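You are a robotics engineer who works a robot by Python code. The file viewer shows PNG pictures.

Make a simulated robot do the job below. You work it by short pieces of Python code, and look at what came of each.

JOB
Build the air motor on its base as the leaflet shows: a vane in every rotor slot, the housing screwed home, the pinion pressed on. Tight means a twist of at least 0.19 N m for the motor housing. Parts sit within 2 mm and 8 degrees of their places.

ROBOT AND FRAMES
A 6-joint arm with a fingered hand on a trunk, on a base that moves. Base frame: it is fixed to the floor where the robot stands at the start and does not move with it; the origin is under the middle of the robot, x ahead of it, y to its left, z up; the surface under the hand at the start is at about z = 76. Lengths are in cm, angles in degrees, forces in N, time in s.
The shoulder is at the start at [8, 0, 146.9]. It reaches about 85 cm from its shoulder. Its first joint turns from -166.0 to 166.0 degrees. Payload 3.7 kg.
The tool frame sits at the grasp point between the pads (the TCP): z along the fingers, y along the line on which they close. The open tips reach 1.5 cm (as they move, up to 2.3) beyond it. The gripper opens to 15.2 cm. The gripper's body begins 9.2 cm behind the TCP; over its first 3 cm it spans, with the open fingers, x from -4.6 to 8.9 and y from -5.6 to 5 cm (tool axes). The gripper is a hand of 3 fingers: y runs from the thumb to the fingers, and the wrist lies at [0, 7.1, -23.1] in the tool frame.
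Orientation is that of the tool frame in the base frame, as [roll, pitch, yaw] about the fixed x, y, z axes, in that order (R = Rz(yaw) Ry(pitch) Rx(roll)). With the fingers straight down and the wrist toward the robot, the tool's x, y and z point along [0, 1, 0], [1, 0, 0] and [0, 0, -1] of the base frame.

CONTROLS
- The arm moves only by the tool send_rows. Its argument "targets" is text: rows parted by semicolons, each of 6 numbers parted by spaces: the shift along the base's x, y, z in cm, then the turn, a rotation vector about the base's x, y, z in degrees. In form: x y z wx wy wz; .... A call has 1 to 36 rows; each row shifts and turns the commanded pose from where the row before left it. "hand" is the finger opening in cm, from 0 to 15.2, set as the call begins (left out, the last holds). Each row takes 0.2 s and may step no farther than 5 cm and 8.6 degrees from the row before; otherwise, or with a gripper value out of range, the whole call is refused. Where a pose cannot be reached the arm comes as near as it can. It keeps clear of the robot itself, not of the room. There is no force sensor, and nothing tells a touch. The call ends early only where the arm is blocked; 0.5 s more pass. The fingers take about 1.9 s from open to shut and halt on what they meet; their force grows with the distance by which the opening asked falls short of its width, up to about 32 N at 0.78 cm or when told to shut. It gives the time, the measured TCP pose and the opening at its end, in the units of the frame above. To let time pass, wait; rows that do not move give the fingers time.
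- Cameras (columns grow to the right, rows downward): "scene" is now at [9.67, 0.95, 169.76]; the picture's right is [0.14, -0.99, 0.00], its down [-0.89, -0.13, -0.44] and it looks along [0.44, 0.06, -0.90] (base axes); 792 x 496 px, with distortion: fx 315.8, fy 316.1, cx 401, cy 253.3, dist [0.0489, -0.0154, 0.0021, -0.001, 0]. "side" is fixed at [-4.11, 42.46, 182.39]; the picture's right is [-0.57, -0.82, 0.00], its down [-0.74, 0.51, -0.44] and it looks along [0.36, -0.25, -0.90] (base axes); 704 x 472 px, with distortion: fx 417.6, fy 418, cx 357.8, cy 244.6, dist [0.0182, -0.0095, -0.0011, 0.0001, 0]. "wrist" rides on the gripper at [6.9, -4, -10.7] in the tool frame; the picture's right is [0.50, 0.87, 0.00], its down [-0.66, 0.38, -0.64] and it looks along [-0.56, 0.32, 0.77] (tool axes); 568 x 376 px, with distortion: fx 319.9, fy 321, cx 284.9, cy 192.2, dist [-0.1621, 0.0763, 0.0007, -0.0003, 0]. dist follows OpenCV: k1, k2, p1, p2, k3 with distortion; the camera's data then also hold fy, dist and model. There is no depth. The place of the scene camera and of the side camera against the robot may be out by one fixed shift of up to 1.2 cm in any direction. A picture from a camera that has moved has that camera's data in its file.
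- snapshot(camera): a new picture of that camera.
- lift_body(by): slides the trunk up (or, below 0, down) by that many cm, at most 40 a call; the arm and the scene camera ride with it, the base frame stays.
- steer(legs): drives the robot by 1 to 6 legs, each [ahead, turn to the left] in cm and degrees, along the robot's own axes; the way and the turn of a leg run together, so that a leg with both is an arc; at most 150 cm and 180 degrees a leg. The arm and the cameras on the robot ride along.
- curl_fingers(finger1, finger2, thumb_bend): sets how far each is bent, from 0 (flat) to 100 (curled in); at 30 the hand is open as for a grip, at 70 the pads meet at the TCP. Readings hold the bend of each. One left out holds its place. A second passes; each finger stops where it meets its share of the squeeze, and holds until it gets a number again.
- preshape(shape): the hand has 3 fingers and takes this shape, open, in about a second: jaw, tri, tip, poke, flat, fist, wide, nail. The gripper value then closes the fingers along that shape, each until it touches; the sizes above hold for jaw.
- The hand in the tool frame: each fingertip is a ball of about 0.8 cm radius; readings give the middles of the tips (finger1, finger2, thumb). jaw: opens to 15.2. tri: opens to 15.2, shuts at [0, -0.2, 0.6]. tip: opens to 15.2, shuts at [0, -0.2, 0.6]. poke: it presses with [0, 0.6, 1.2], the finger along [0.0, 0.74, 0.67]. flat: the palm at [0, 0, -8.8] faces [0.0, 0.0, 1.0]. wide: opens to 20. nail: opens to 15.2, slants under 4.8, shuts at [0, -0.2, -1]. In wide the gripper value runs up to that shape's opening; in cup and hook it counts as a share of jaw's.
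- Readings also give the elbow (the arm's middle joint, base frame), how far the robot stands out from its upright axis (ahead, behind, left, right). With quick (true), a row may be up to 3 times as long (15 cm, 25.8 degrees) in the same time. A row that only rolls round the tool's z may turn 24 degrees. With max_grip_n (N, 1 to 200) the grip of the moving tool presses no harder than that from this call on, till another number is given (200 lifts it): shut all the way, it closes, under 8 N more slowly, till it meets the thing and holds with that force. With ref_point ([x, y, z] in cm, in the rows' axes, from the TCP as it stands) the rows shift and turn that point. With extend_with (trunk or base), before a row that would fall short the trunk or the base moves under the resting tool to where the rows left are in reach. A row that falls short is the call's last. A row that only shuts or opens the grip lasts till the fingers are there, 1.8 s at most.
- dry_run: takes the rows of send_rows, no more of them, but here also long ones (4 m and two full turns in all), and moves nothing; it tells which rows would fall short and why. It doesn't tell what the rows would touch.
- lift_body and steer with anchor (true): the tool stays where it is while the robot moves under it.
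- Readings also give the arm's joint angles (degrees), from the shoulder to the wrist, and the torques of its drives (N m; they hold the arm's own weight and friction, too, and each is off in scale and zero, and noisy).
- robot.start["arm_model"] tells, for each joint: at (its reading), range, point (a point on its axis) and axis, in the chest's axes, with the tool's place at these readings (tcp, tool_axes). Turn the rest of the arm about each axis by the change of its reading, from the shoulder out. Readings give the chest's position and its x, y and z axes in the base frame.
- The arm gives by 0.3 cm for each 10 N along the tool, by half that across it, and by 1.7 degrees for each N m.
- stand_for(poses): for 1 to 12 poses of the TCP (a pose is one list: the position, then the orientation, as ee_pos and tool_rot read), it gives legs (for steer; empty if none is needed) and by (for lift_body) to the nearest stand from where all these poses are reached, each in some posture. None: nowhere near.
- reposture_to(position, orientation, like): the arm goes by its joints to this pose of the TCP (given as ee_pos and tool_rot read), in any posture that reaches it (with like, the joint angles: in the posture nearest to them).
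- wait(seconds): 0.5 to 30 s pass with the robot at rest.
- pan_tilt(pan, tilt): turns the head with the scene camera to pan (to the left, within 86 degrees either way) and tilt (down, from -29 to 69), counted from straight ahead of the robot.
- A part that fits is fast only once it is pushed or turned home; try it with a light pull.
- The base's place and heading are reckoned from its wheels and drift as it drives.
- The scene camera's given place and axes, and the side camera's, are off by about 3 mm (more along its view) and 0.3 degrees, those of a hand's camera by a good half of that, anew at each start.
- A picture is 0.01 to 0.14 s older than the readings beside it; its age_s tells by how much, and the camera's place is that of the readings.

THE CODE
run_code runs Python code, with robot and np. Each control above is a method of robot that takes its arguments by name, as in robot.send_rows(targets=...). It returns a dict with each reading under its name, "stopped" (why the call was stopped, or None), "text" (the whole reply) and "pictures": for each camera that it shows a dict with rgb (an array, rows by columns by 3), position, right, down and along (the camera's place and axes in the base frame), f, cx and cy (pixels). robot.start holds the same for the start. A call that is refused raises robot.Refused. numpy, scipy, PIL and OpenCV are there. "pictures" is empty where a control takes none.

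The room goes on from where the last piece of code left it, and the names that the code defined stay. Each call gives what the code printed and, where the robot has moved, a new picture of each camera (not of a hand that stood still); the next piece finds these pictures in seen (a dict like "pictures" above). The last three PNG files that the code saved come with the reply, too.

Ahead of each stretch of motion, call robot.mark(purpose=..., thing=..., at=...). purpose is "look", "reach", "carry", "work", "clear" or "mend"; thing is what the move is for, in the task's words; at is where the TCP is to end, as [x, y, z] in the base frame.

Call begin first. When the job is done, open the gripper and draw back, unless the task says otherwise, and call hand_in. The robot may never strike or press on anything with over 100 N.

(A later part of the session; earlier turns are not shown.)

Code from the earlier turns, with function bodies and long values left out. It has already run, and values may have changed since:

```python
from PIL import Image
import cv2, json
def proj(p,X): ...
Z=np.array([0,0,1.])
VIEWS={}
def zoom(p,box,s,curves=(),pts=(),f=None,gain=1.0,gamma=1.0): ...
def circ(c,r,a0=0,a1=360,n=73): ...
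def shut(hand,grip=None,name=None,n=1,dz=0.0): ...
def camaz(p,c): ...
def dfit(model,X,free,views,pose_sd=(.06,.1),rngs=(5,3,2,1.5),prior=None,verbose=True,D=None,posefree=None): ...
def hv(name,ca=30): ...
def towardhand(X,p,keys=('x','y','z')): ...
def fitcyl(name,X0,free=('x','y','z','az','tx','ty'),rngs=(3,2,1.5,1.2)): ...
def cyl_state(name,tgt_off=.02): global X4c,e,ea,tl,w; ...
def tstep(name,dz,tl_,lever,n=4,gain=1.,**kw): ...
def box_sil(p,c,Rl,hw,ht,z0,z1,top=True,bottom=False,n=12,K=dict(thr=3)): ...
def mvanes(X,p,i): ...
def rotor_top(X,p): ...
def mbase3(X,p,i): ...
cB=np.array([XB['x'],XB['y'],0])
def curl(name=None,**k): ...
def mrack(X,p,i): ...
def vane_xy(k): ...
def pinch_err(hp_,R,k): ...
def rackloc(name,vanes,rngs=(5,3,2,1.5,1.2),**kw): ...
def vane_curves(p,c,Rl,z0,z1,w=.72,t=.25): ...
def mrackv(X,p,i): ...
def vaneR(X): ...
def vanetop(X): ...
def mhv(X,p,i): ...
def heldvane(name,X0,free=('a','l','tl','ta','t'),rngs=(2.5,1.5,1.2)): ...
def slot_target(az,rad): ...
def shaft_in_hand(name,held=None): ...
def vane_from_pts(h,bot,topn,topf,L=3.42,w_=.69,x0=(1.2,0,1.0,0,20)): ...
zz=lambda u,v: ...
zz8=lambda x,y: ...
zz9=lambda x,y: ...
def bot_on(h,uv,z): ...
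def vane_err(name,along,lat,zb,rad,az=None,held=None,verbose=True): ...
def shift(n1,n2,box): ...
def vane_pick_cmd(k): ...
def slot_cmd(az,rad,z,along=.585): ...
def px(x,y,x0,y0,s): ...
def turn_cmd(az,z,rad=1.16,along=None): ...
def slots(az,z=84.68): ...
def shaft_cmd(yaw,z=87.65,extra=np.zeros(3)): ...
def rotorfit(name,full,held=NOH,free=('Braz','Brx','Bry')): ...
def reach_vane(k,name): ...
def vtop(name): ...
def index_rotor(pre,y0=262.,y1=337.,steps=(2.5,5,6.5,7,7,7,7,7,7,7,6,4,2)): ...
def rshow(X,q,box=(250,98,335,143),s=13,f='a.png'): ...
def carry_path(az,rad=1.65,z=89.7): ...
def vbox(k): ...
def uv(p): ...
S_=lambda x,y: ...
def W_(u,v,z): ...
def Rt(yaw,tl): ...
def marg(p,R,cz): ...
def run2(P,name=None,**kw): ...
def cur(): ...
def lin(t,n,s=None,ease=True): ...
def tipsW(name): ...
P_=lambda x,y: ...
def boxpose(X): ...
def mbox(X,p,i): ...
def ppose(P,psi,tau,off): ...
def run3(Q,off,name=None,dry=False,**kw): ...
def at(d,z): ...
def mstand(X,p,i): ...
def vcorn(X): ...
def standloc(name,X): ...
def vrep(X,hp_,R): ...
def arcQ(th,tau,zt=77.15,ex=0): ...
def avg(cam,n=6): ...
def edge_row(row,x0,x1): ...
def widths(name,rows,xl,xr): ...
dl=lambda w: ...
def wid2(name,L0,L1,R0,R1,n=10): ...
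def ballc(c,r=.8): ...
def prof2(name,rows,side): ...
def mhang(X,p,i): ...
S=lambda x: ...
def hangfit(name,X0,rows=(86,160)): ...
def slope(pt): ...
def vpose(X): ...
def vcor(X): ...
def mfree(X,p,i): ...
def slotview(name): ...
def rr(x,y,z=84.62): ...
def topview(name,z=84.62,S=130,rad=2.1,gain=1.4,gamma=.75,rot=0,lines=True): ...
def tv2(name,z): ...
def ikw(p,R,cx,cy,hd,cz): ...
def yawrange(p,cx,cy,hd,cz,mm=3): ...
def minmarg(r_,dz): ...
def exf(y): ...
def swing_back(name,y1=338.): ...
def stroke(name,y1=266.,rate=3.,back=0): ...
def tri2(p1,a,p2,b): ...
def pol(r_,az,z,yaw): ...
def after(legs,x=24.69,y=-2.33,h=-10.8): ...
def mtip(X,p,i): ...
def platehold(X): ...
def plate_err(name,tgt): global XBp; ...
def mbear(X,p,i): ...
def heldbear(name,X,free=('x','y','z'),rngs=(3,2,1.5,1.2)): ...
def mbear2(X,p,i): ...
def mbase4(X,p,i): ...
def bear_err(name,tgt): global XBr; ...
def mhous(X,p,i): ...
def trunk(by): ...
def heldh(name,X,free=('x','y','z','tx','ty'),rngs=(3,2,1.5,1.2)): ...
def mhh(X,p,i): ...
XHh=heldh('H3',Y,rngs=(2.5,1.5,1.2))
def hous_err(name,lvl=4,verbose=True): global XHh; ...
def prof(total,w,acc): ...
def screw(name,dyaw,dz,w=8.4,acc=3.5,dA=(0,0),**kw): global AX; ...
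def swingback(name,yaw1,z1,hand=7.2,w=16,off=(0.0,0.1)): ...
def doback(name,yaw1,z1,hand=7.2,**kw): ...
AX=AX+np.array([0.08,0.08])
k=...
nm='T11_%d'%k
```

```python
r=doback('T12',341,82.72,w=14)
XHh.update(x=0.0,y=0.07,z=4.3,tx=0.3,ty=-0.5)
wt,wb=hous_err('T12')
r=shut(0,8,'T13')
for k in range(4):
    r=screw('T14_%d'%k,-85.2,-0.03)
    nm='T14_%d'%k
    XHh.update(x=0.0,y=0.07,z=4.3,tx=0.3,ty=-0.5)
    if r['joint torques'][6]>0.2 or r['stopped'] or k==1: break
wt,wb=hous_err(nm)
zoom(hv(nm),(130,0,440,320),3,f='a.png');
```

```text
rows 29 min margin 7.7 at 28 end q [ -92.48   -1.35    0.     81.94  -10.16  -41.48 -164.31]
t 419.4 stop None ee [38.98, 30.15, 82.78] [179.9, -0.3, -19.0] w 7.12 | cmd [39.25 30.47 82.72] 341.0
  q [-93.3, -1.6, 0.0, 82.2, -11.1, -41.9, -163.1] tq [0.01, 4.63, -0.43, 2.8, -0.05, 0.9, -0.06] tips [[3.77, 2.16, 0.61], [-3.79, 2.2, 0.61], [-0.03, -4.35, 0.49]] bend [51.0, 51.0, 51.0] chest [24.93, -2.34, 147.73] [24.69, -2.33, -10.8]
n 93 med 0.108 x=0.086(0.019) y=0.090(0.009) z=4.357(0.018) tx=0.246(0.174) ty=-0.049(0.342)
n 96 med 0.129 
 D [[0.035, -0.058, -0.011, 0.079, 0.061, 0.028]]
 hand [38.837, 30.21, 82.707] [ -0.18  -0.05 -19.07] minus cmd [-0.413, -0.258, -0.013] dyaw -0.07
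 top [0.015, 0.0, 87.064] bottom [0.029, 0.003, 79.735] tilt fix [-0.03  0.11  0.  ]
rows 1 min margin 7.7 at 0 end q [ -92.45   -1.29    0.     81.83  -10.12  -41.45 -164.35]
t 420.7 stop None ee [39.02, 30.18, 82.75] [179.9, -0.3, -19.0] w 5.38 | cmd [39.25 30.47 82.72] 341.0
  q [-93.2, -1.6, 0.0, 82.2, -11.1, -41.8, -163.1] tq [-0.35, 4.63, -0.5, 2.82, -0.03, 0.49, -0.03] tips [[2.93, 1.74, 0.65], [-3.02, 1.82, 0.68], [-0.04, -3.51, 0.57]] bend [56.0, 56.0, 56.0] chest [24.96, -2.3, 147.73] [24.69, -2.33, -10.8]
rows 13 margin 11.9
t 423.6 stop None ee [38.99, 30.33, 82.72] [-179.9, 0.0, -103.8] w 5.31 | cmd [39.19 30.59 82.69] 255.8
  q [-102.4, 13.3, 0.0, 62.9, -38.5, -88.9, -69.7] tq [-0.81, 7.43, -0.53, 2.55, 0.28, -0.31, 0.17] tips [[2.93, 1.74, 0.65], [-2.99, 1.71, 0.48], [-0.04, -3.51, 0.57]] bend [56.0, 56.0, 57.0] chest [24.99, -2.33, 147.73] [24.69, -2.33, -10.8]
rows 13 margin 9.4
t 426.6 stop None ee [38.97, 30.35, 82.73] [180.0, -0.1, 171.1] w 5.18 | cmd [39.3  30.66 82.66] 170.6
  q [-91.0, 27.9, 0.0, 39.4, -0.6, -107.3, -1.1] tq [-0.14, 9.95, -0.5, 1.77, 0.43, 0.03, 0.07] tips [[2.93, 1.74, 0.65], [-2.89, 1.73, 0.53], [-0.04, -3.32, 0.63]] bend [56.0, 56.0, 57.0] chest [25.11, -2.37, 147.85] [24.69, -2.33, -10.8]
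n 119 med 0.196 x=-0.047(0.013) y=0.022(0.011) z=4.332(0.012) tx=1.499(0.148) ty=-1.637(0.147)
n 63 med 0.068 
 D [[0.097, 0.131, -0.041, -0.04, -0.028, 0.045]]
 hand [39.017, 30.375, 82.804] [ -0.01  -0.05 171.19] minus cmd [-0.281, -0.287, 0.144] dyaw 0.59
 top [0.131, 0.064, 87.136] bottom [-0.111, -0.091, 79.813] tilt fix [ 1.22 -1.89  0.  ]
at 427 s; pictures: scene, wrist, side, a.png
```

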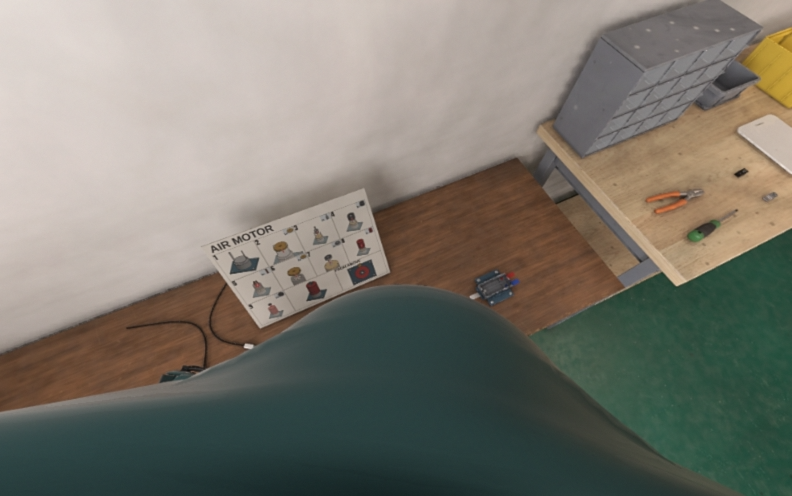

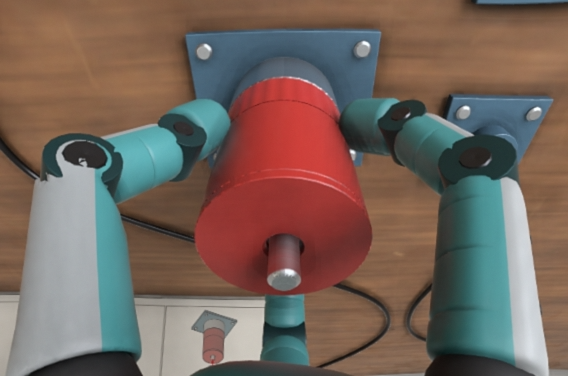

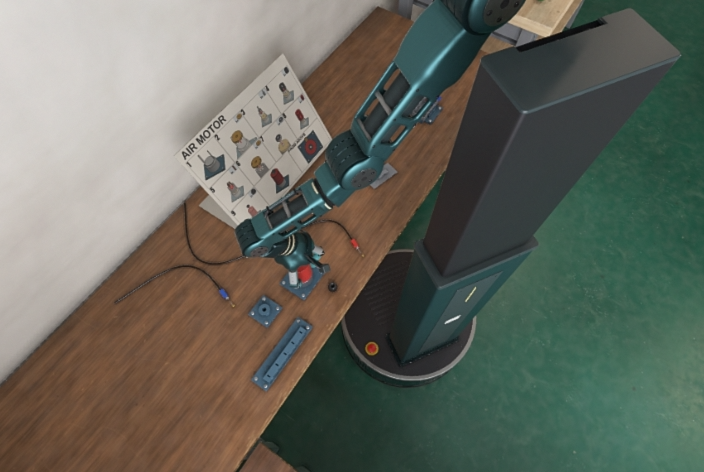

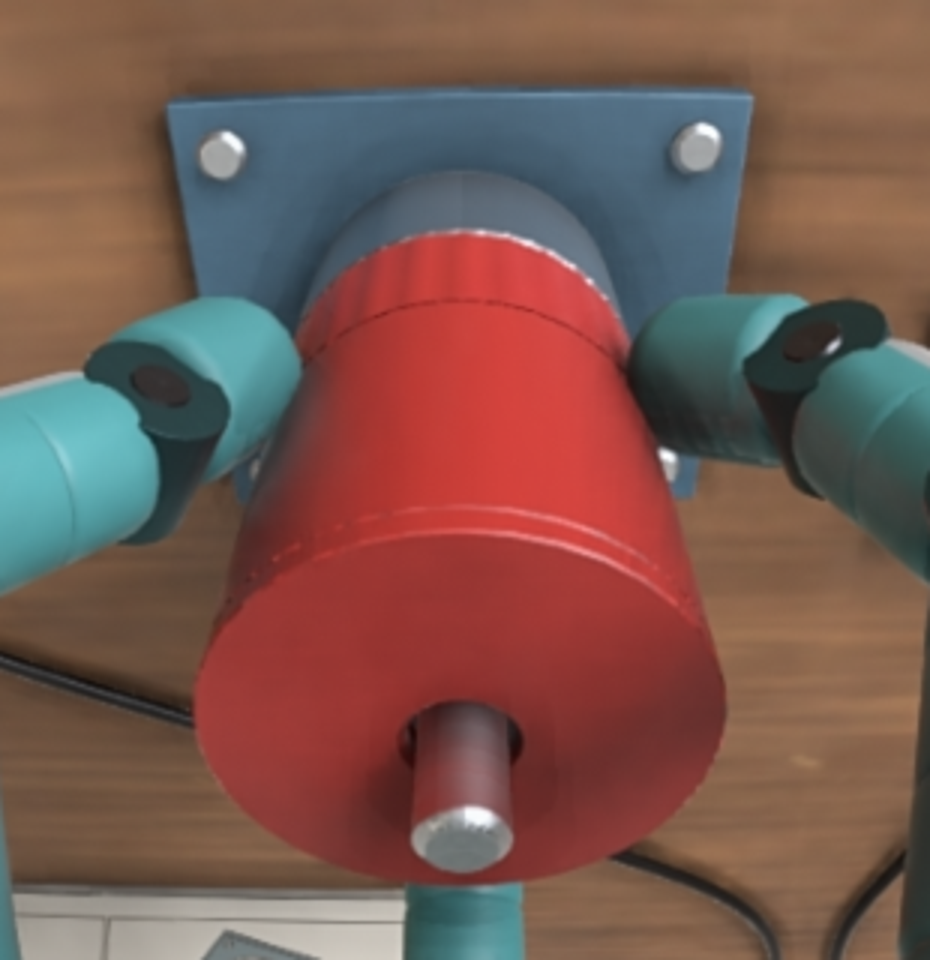

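```python
import io,contextlib
def hfit(name,z0s=np.arange(3.7,4.5,0.12)):
    global XHh
    best=None
    for z0 in z0s:
        X=dict(XHh);X.update(x=0.0,y=0.08,z=z0,tx=0.3,ty=-0.6)
        b=io.StringIO()
        with contextlib.redirect_stdout(b):
            try: X=heldh(name,X,rngs=(3,2,1.5,1.2))
            except Exception as ex: continue
        w=b.getvalue().split();n=int(w[1]);med=float(w[3]);sc=n-150*med
        if best is None or sc>best[0]: best=(sc,X,n,med)
    XHh=best[1]
    b=io.StringIO()
    with contextlib.redirect_stdout(b): wt,wb=hous_err(name)
    print(name,'n',best[2],best[3],'z in hand %.3f'%XHh['z'],'top',np.round(wt-cB,3),'bot',np.round(wb-cB,3),'j7',VIEWS[name]['r']['joint torques'][6])
    return wt,wb
for n in ['H11','T1','T2','T3','T5','T6','T8','T9','T11_0','T11_1','T11_2','T12','T13','T14_0','T14_1']: hfit(n)
zoom(hv('T14_1'),(130,0,440,320),3,curves=[c for c,k in mhh(XHh,hv('T14_1'),0)],f='a.png');
```

```text
H11 n 126 0.108 z in hand 3.921 top [ 0.03 -0.   87.43] bot [ 0.09  0.   80.1 ] j7 0.25
T1 n 131 0.174 z in hand 3.930 top [ 0.02 -0.02 87.39] bot [ 0.01 -0.08 80.06] j7 0.1
T2 n 123 0.087 z in hand 3.966 top [-0.03 -0.03 87.25] bot [ 0.03  0.01 79.92] j7 0.07
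T3 n 127 0.127 z in hand 4.317 top [ 0.06 -0.   87.29] bot [ 0.1   0.01 79.96] j7 -0.01
T5 n 119 0.166 z in hand 4.273 top [-0.03 -0.03 87.1 ] bot [ 0.04  0.01 79.77] j7 -0.01
T6 n 117 0.173 z in hand 4.358 top [-0.    0.   87.18] bot [ 0.16 -0.02 79.85] j7 0.0
T8 n 126 0.128 z in hand 4.330 top [-0.05 -0.02 86.96] bot [ 0.03  0.01 79.63] j7 0.02
T9 n 136 0.154 z in hand 4.359 top [-0.  0. 87.] bot [ 0.09  0.01 79.67] j7 -0.08
T11_0 n 143 0.115 z in hand 4.402 top [ 0.02  0.01 86.99] bot [ 0.02 -0.04 79.66] j7 0.17
code27:35: RuntimeWarning: invalid value encountered in cast
  ij=np.clip(np.round(proj(q,C)).astype(int),0,[p['rgb'].shape[1]-1,p['rgb'].shape[0]-1]);ok&=~p['mask'][ij[:,1],ij[:,0]]
T11_1 n 153 0.135 z in hand 4.349 top [ 0.02 -0.05 86.95] bot [-0.01 -0.01 79.62] j7 -0.01
T11_2 n 132 0.132 z in hand 4.291 top [-0.03 -0.01 86.82] bot [ 0.03  0.02 79.49] j7 -0.05
T12 n 133 0.129 z in hand 4.144 top [ 0.02 -0.   86.85] bot [ 0.07  0.01 79.52] j7 -0.06
T13 n 129 0.112 z in hand 4.191 top [ 0.04 -0.   86.86] bot [ 0.09  0.01 79.53] j7 -0.03
T14_0 n 132 0.158 z in hand 4.185 top [ 0.01  0.01 86.85] bot [ 0.03 -0.09 79.52] j7 0.17
T14_1 n 145 0.168 z in hand 4.013 top [ 0.06  0.02 86.82] bot [ 0.01 -0.03 79.49] j7 0.07
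at 427 s; pictures: a.png
```

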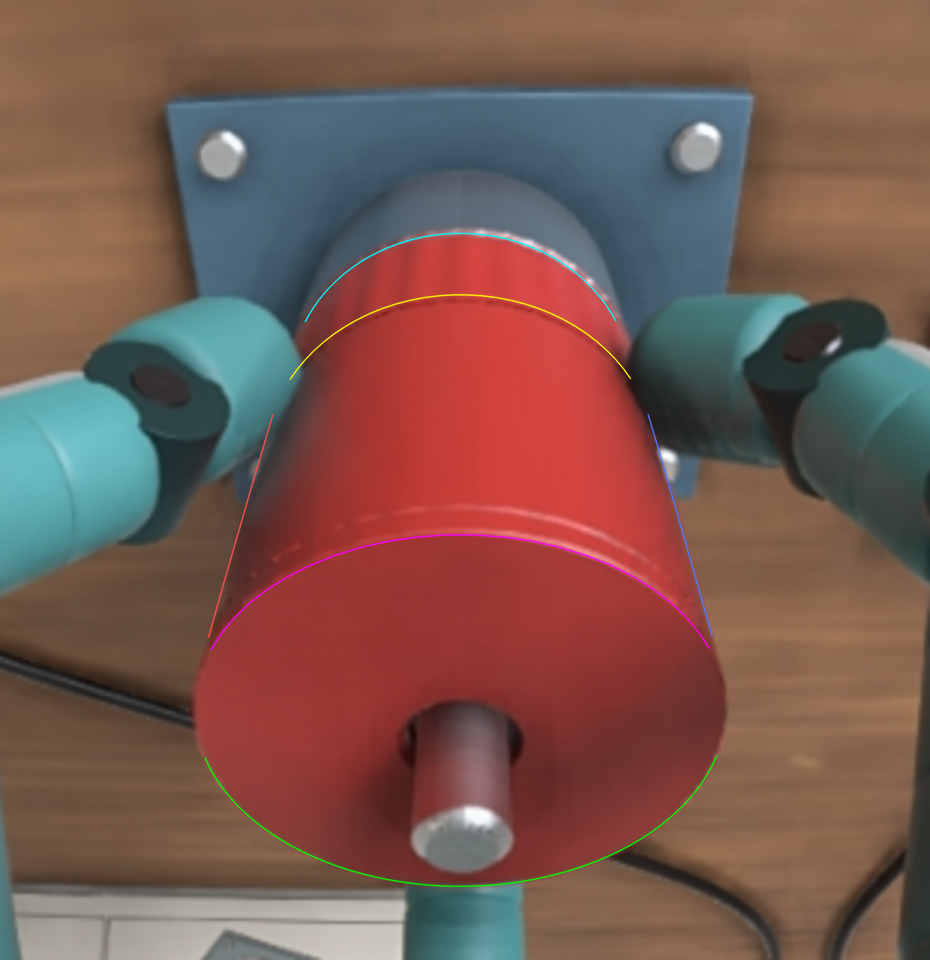

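```python
from scipy.ndimage import map_coordinates,gaussian_filter1d
def ribs(name,X=None):
    X=X or XHh;p=hv(name);az=np.arange(30-55,30+55.1,0.5);out=[]
    for h in np.linspace(0.5,1.9,8):
        C=np.array([[X['x']+0.05+2.88*np.cos(np.radians(a)),X['y']+2.88*np.sin(np.radians(a)),X['z']-X['H']+h] for a in az])
        u=proj(p,C);out.append(map_coordinates(p['rgb'][...,0].astype(float),[u[:,1],u[:,0]],order=3))
    o=np.mean(out,0);return az,o-gaussian_filter1d(o,14,mode='nearest')
def ribphase(name,per=None):
    az,o=ribs(name);w=np.hanning(len(az));Ns=np.arange(12,48.1,1) if per is None else [per]
    c=[(o*w*np.exp(-1j*np.radians(az)*N)).sum()/w.sum()*2 for N in Ns];k=int(np.argmax(np.abs(c)))
    return Ns[k],abs(c[k]),(-np.degrees(np.angle(c[k]))/Ns[k])%(360/Ns[k])
print(ribphase('T14_1'))
r=screw('T15',-7,0.0)
print(ribphase('T15'))
a=zoom(hv('T14_1'),(210,60,360,130),6);b=zoom(hv('T15'),(210,60,360,130),6);Image.fromarray(np.vstack([a,b])).save('a.png')
```

```text
(np.float64(28.0), np.float64(6.9845307739703255), np.float64(1.1774600534821371))
rows 3 margin 8.6
t 427.7 stop None ee [38.97, 30.33, 82.69] [-179.9, 0.1, 163.9] w 5.18 | cmd [39.31 30.66 82.66] 163.6
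  q [-89.9, 28.1, 0.0, 38.7, 3.2, -106.9, 4.9] tq [0.34, 9.39, -0.39, 1.73, 0.03, 0.5, 0.19] tips [[2.93, 1.74, 0.65], [-2.89, 1.73, 0.53], [-0.04, -3.32, 0.63]] bend [57.0, 56.0, 57.0] chest [24.96, -2.46, 147.78] [24.68, -2.33, -10.8]
(np.float64(28.0), np.float64(4.84695494962205), np.float64(7.607685828845464))
at 428 s; pictures: scene, wrist, side, a.png
```

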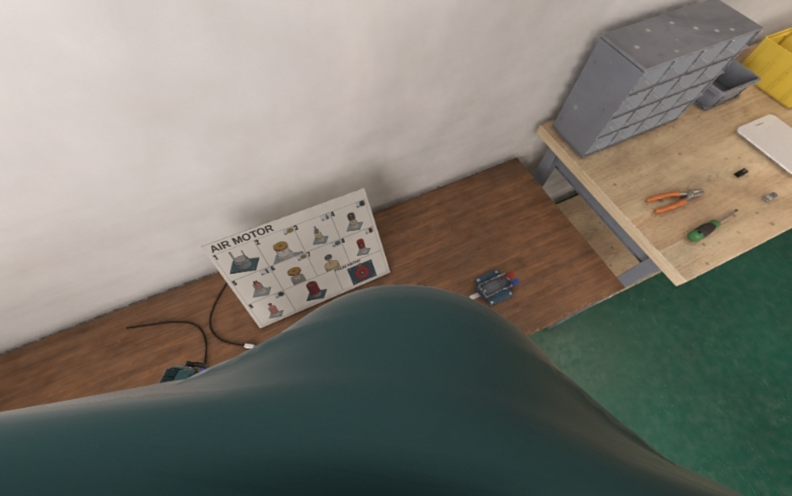

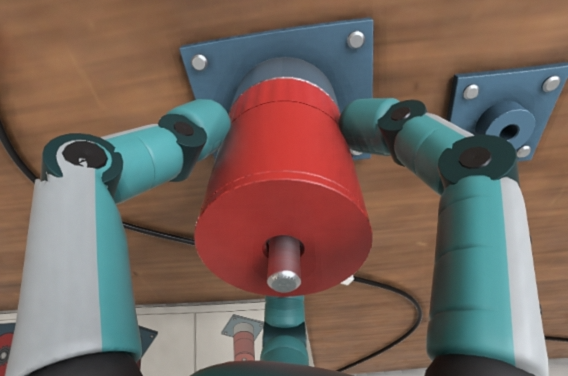

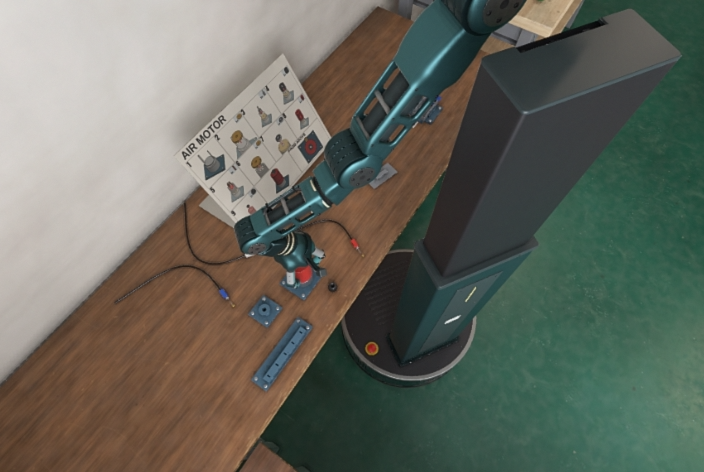

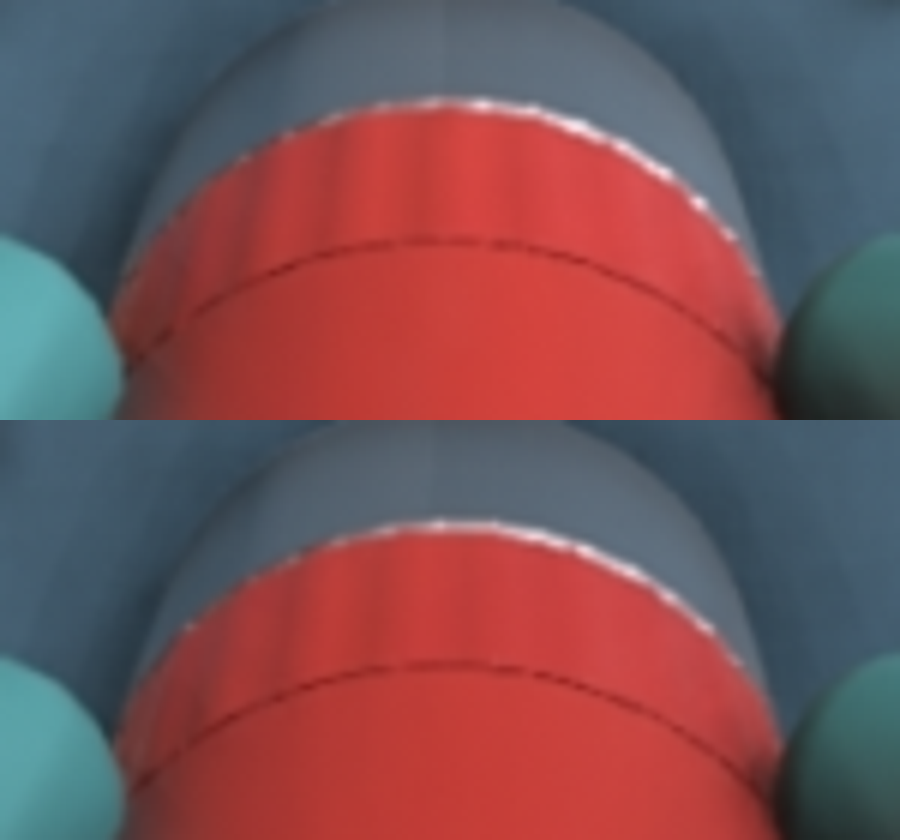

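```python
r=shut(0,18,'T16');print(ribphase('T16',28))
r=screw('T17',-10,0.0);print(ribphase('T17',28))
a=zoom(hv('T16'),(210,60,360,130),6);b=zoom(hv('T17'),(210,60,360,130),6);Image.fromarray(np.vstack([a,b])).save('a.png')
```

```text
rows 1 min margin 8.5 at 0 end q [ -89.44   29.86    0.     35.1     3.22 -104.89    4.53]
t 428.4 stop None ee [38.96, 30.2, 82.79] [-179.8, 0.0, 163.9] w 5.24 | cmd [39.31 30.66 82.66] 163.6
  q [-89.9, 28.2, 0.0, 38.6, 3.3, -106.9, 4.8] tq [0.16, 9.64, -0.41, 1.9, -0.06, 0.37, 0.23] tips [[2.89, 1.75, 0.59], [-2.85, 1.78, 0.5], [-0.01, -3.3, 0.66]] bend [57.0, 57.0, 56.0] chest [24.95, -2.46, 147.78] [24.69, -2.33, -10.8]
(28, np.float64(5.344671112859636), np.float64(7.522200770706258))
rows 4 margin 8.6
t 429.7 stop None ee [38.97, 30.2, 82.84] [-179.9, 0.0, 154.7] w 5.24 | cmd [39.33 30.65 82.66] 153.6
  q [-88.3, 27.4, 0.0, 40.1, 8.4, -106.8, 12.2] tq [0.57, 9.96, -0.4, 2.0, 0.28, 0.86, 0.4] tips [[2.89, 1.75, 0.59], [-2.85, 1.78, 0.5], [-0.01, -3.3, 0.66]] bend [57.0, 57.0, 56.0] chest [24.93, -2.48, 147.78] [24.69, -2.33, -10.8]
(28, np.float64(3.7647921358773555), np.float64(3.7271274618448245))
at 430 s; pictures: scene, wrist, side, a.png
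```

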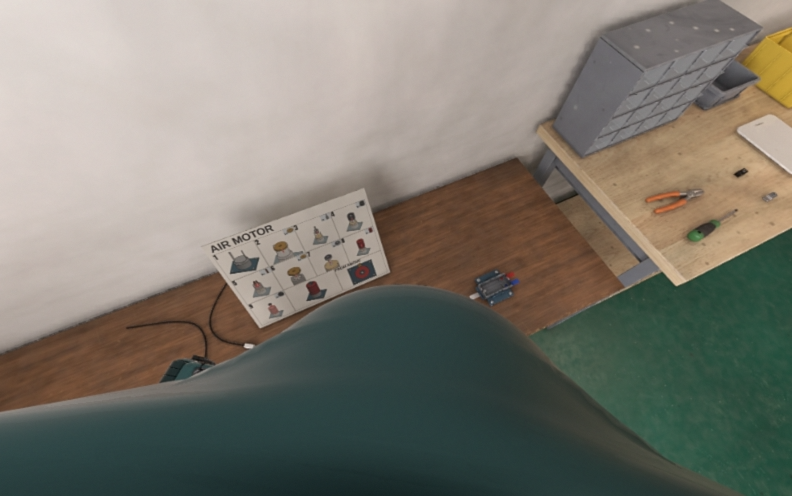

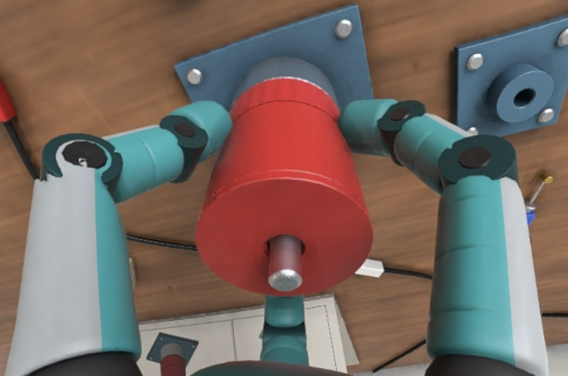

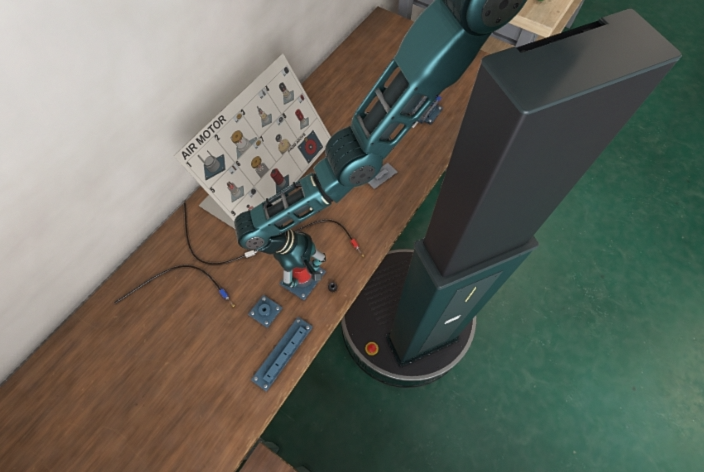

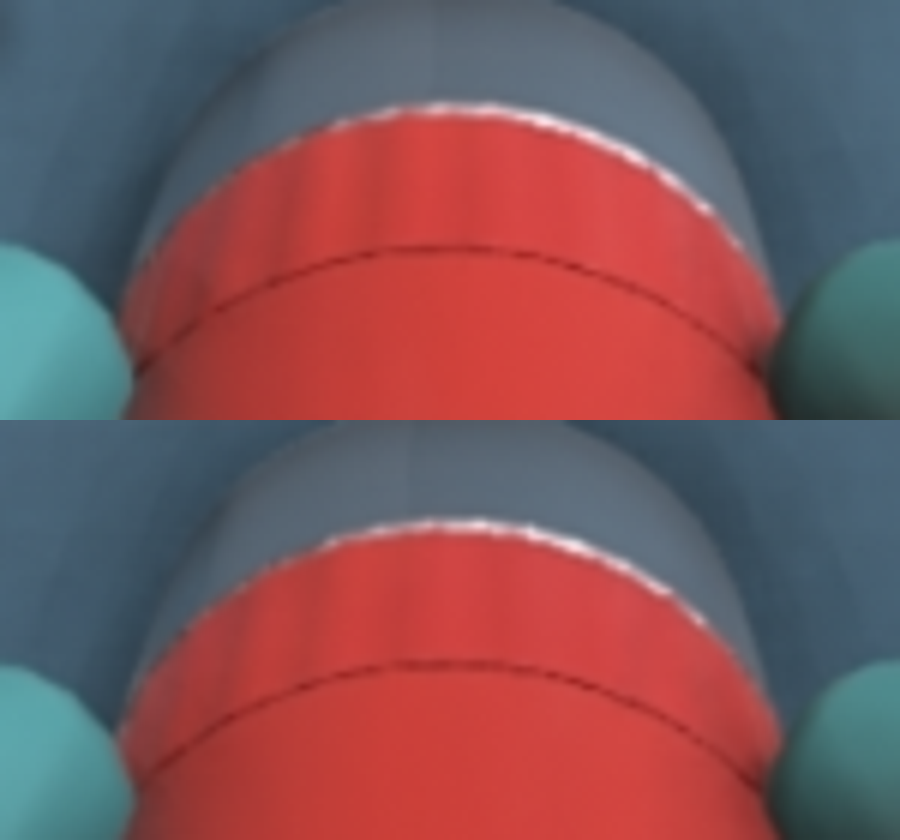

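```python
cP=np.array([32.05,25.2,76.5])
ims=[];names=[]
for k,p in VIEWS.items():
    q=p.get('q',p)
    try:
        d=cP-np.array(q['position'])
        if d@np.array(q['along'])<0.5*np.linalg.norm(d): continue
        u=proj(q,cP[None])[0]
    except Exception as ex: continue
    H_,W__=p['rgb'].shape[:2]
    if not(22<u[0]<W__-22 and 20<u[1]<H_-20): continue
    if 'mask' in p and p['mask'][int(u[1]),int(u[0])]: continue
    if np.linalg.norm(d)>40: continue
    h=int(320*2.0/np.linalg.norm(d)*1.15)
    im=zoom(p,(int(u[0])-h,int(u[1])-h,int(u[0])+h,int(u[1])+h),100/h,gamma=0.6)
    im=cv2.resize(im,(200,200));cv2.putText(im,'%s %.0f%s'%(k,np.linalg.norm(d),'' if 'q' in p else '*'),(2,14),0,0.5,(255,255,0),1);ims.append(im);names.append(k)
print(names)
ims=ims[-48:]
while len(ims)%8: ims.append(np.zeros_like(ims[0]))
Image.fromarray(np.vstack([np.hstack(ims[i:i+8]) for i in range(0,len(ims),8)])).save('a.png')
```

```text
['b1', 'b2', 'b3', 'b4', 'r0', 'r4', 'r5', 'r9', 'c5', 'c7', 'c8', 'c10', 'v0', 'v1', 'v4', 'v14', 'w4', 'w5', 'w6', 'w7', 'w8', 'w8b', 'w9', 'w10', 'w11', 'w12', 'x4', 'x5', 'x6', 'x7', 'x8a', 'x8b', 'y4', 'y5', 'y6', 'y7', 'y8a', 'y8b', 'y8d', 'z1', 'z2', 'z3', 'z4', 'z5', 'z6', 'u4', 'u4b', 'm37', 'm38', 'm39', 'z8', 'z10', 'z11', 'z12', 'z13', 'z14', 'B8', 'B9', 'B10', 'B11', 'B12', 'B13', 'C1', 'C2', 'C3', 'C4', 'C5', 'C6', 'C7', 'C8', 'T4', 'T7', 'T10', 'T11_1', 'T14_0']
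at 430 s; pictures: a.png
```

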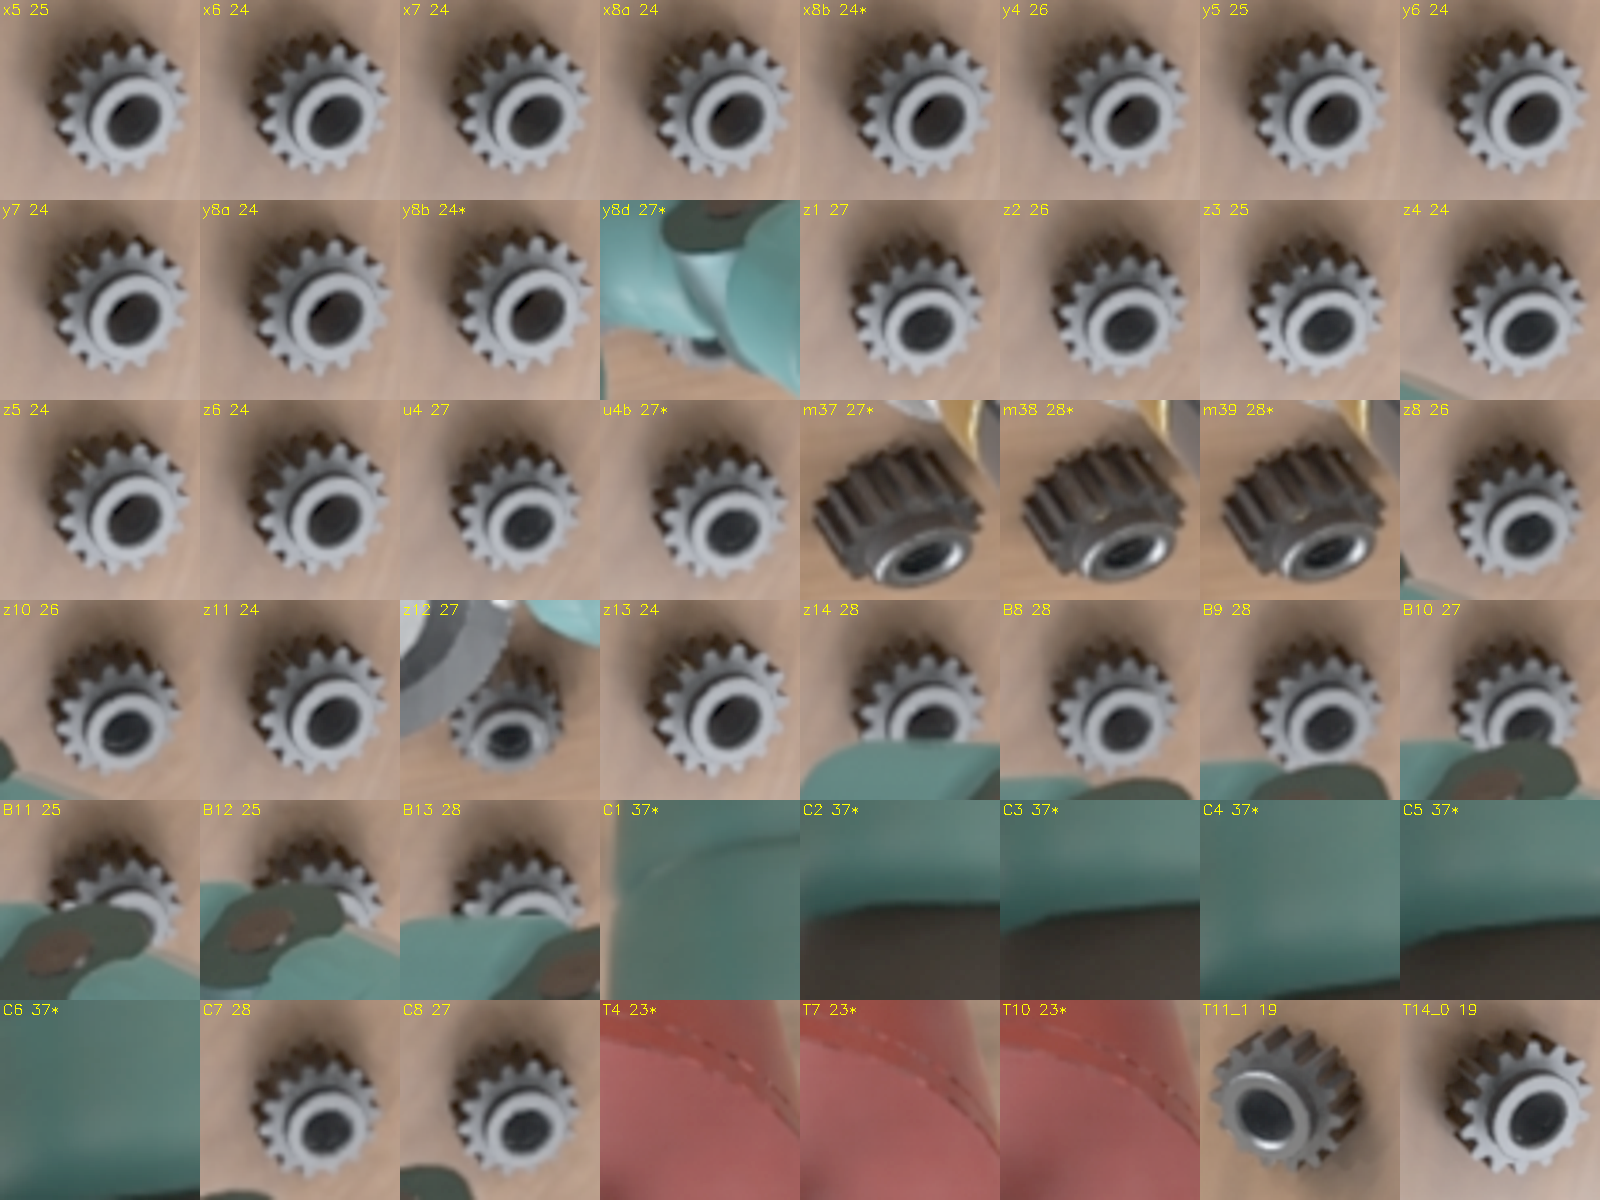

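```python
def pz(n,curves=(),h=34,s=8,c=None):
    p=VIEWS[n];q=p.get('q',p);q['rgb']=p['rgb'];u=proj(q,(cP if c is None else c)[None])[0].astype(int)
    return zoom(q,(u[0]-h,u[1]-h,u[0]+h,u[1]+h),s,curves=curves,gamma=0.6)
cs=[circ(np.array([32.05,25.2,77.5]),0.85,0,360,60),circ(np.array([32.05,25.2,77.2]),1.3,0,360,60),circ(np.array([32.05,25.2,76.0]),1.3,0,360,60)]
Image.fromarray(np.vstack([np.hstack([pz(n,cs) for n in r_]) for r_ in (['T11_1','T14_0','z13'],['b2','c8','m37'])])).save('a.png')
```

```text
at 430 s; pictures: a.png
```

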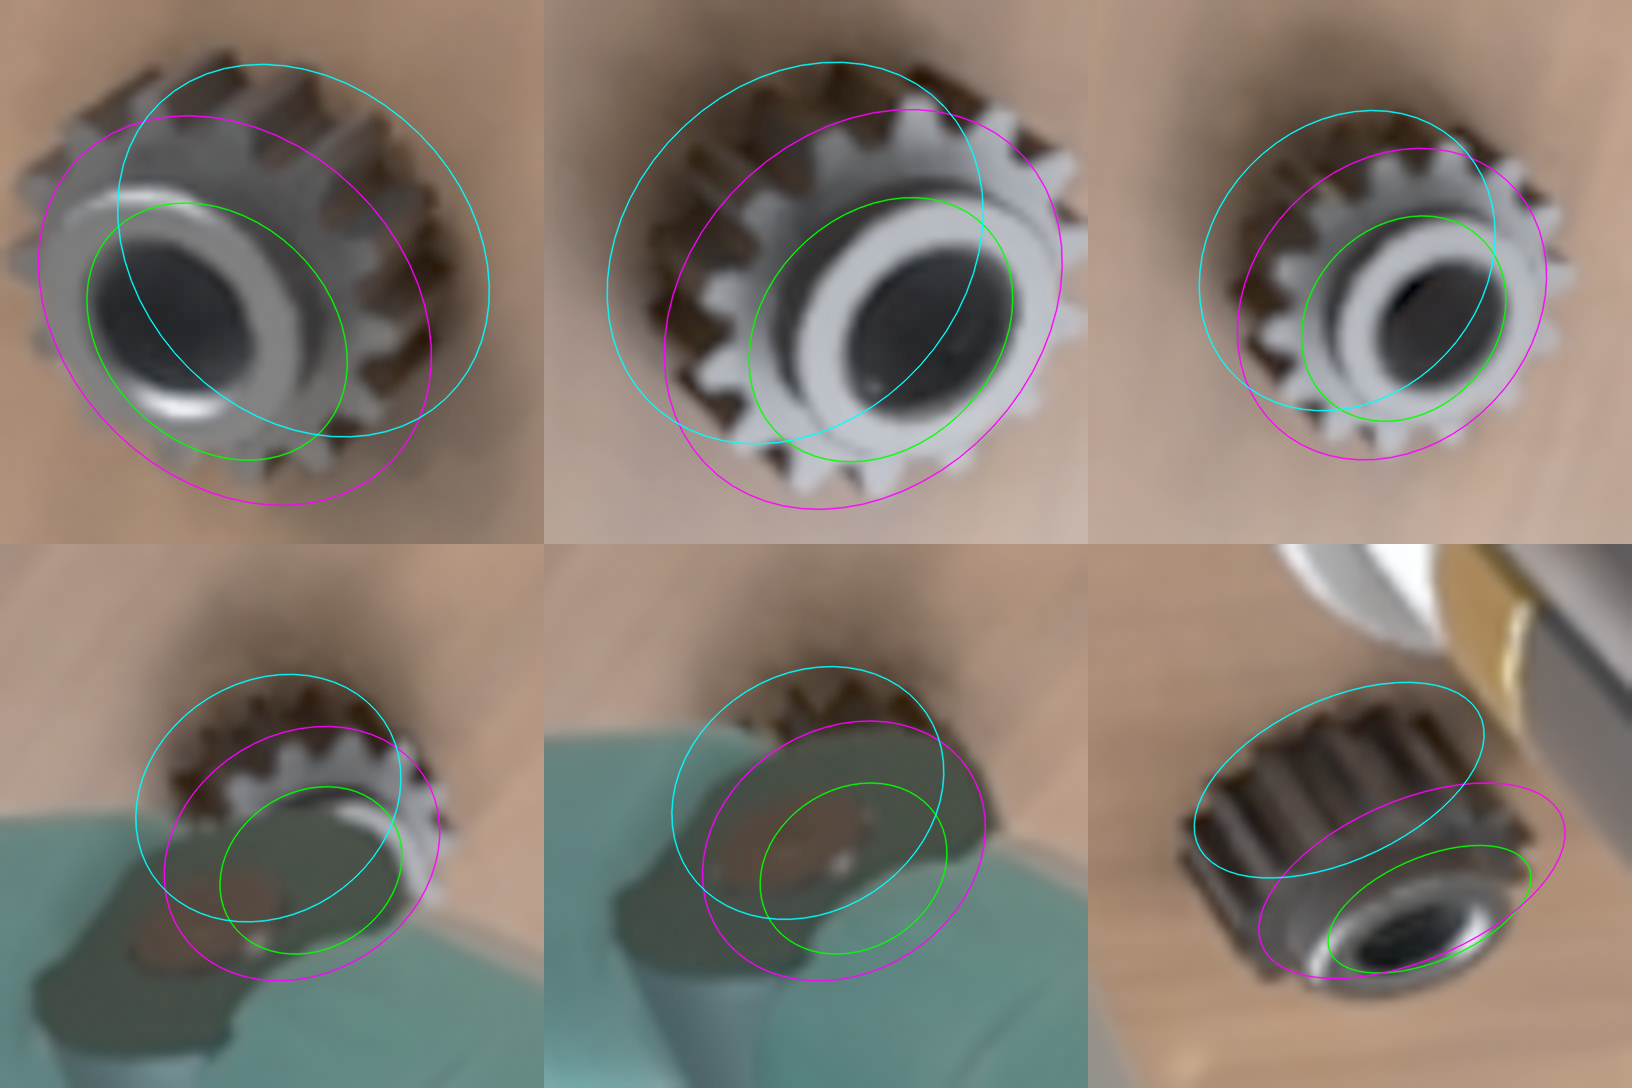

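```python
from scipy.optimize import least_squares
def Q(n):
    p=VIEWS[n];q=dict(p.get('q',p));q['rgb']=p['rgb'];q.pop('mask',None);return q
def gear(c,R,Rr,N,ph,n=10):
    pts=[]
    for k in range(N):
        a=ph+k*360/N
        for r_,da in((Rr,-.3),(R,-.12),(R,.12),(Rr,.3)): pts.append(c+r_*np.array([np.cos(np.radians(a+da*360/N)),np.sin(np.radians(a+da*360/N)),0]))
    return np.array(pts+pts[:1])
def mpin(X,p,i):
    c=np.array([X['x'],X['y'],X['z']]);ca=camaz(p,c);ca=np.round(ca/5)*5
    return [(circ(c,X['rb'],ca+100,ca+260,24),dict(thr=3)),(circ(c,X['rb'],ca-80,ca+80,24),dict(thr=3)),(circ(c,X['rh'],ca-70,ca+70,24),dict(thr=3))]
nm=['T11_1','T14_0','z13','z6','z11','C7','B8','z4']
XP=dict(x=32.1,y=25.0,z=77.7,rb=.56,rh=.85)
XP=dfit(mpin,XP,['x','y','z','rb','rh'],[Q(n) for n in nm],pose_sd=(.04,.08),rngs=(4,3,2,1.5,1.2))
c=np.array([XP['x'],XP['y'],XP['z']])
cs=[circ(c,XP['rb']),circ(c,XP['rh']),circ(c-Z*.4,1.3),circ(np.r_[c[:2],76.0],1.3)]
Image.fromarray(np.vstack([np.hstack([pz(n,cs,c=c-Z*.7) for n in r_]) for r_ in (['T11_1','T14_0','z13'],['C7','z4','m37'])])).save('a.png')
```

```text
n 487 med 0.079 x=31.995(0.036) y=25.084(0.019) z=77.869(0.064) rb=0.573(0.003) rh=0.810(0.005)
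 D [[-0.031, -0.024, 0.014, -0.034, 0.033, -0.021], [-0.106, -0.042, 0.048, -0.037, 0.143, 0.045], [0.029, 0.022, -0.014, 0.028, -0.052, -0.02], [0.026, 0.021, -0.012, 0.028, -0.046, -0.019], [0.03, 0.012, -0.012, 0.017, -0.049, -0.012], [0.02, -0.008, -0.008, -0.012, -0.04, 0.008], [0.015, -0.0, -0.007, -0.0, -0.031, 0.001], [0.017, 0.02, -0.01, 0.027, -0.033, -0.019]]
at 430 s; pictures: a.png
```

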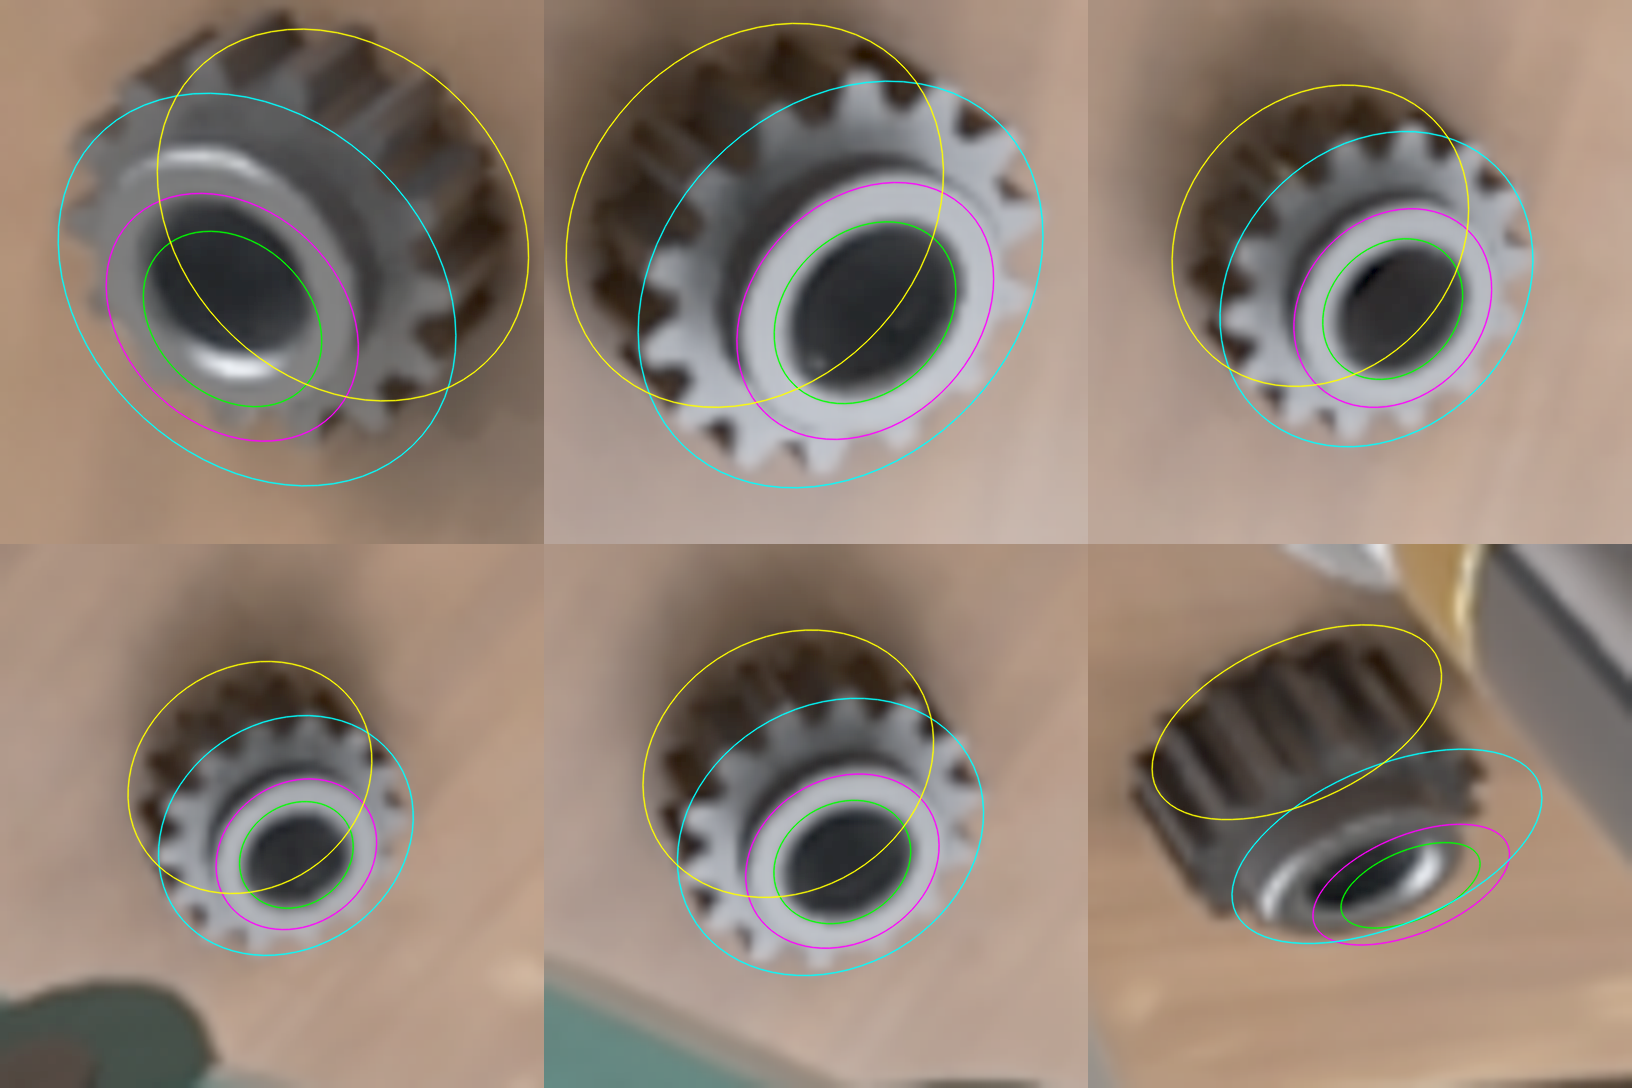

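```python
def org(n,c,h=34): return proj(Q(n),c[None])[0].astype(int)-h
obsP={'T11_1':org('T11_1',cP)+(np.array([180,325])+.5)/8-.5,'T14_0':org('T14_0',cP)+(np.array([930-544,336])+.5)/8-.5,'z13':org('z13',cP)+(np.array([1442-1088,326])+.5)/8-.5}
s=least_squares(lambda c:np.concatenate([proj(Q(n),c[None])[0]-u for n,u in obsP.items()]),cP);print(s.x,s.fun)
XP=dict(x=s.x[0],y=s.x[1],z=s.x[2],rb=.57,rh=.81)
XP=dfit(mpin,XP,['x','y','z','rb','rh'],[Q(n) for n in nm],pose_sd=(.04,.08),rngs=(1.5,1.2))
c=np.array([XP['x'],XP['y'],XP['z']])
cs=[circ(c,XP['rb']),circ(c,XP['rh']),circ(c-Z*.4,1.25),circ(np.r_[c[:2],76.0],1.25)]
Image.fromarray(np.vstack([np.hstack([pz(n,cs,c=c-Z*.7) for n in r_]) for r_ in (['T11_1','T14_0','z13'],['C7','z4','m37'])])).save('a.png')
```

```text
[31.82 25.1  77.62] [-0.99 -0.04 -0.53 -0.1  -0.62  0.09]
n 562 med 0.079 x=31.815(0.036) y=25.078(0.019) z=77.638(0.064) rb=0.580(0.003) rh=0.823(0.004)
 D [[0.001, -0.006, -0.003, -0.001, 0.0, 0.001], [-0.007, 0.004, -0.01, 0.001, -0.003, -0.001], [0.001, 0.004, 0.001, 0.005, -0.001, -0.003], [-0.001, 0.003, 0.002, 0.005, 0.004, -0.002], [0.006, -0.003, 0.002, -0.002, -0.005, 0.001], [0.003, -0.007, 0.003, -0.011, -0.0, 0.007], [-0.004, -0.001, 0.005, -0.001, 0.013, 0.0], [0.001, 0.006, -0.0, 0.009, -0.002, -0.005]]
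at 430 s; pictures: a.png
```

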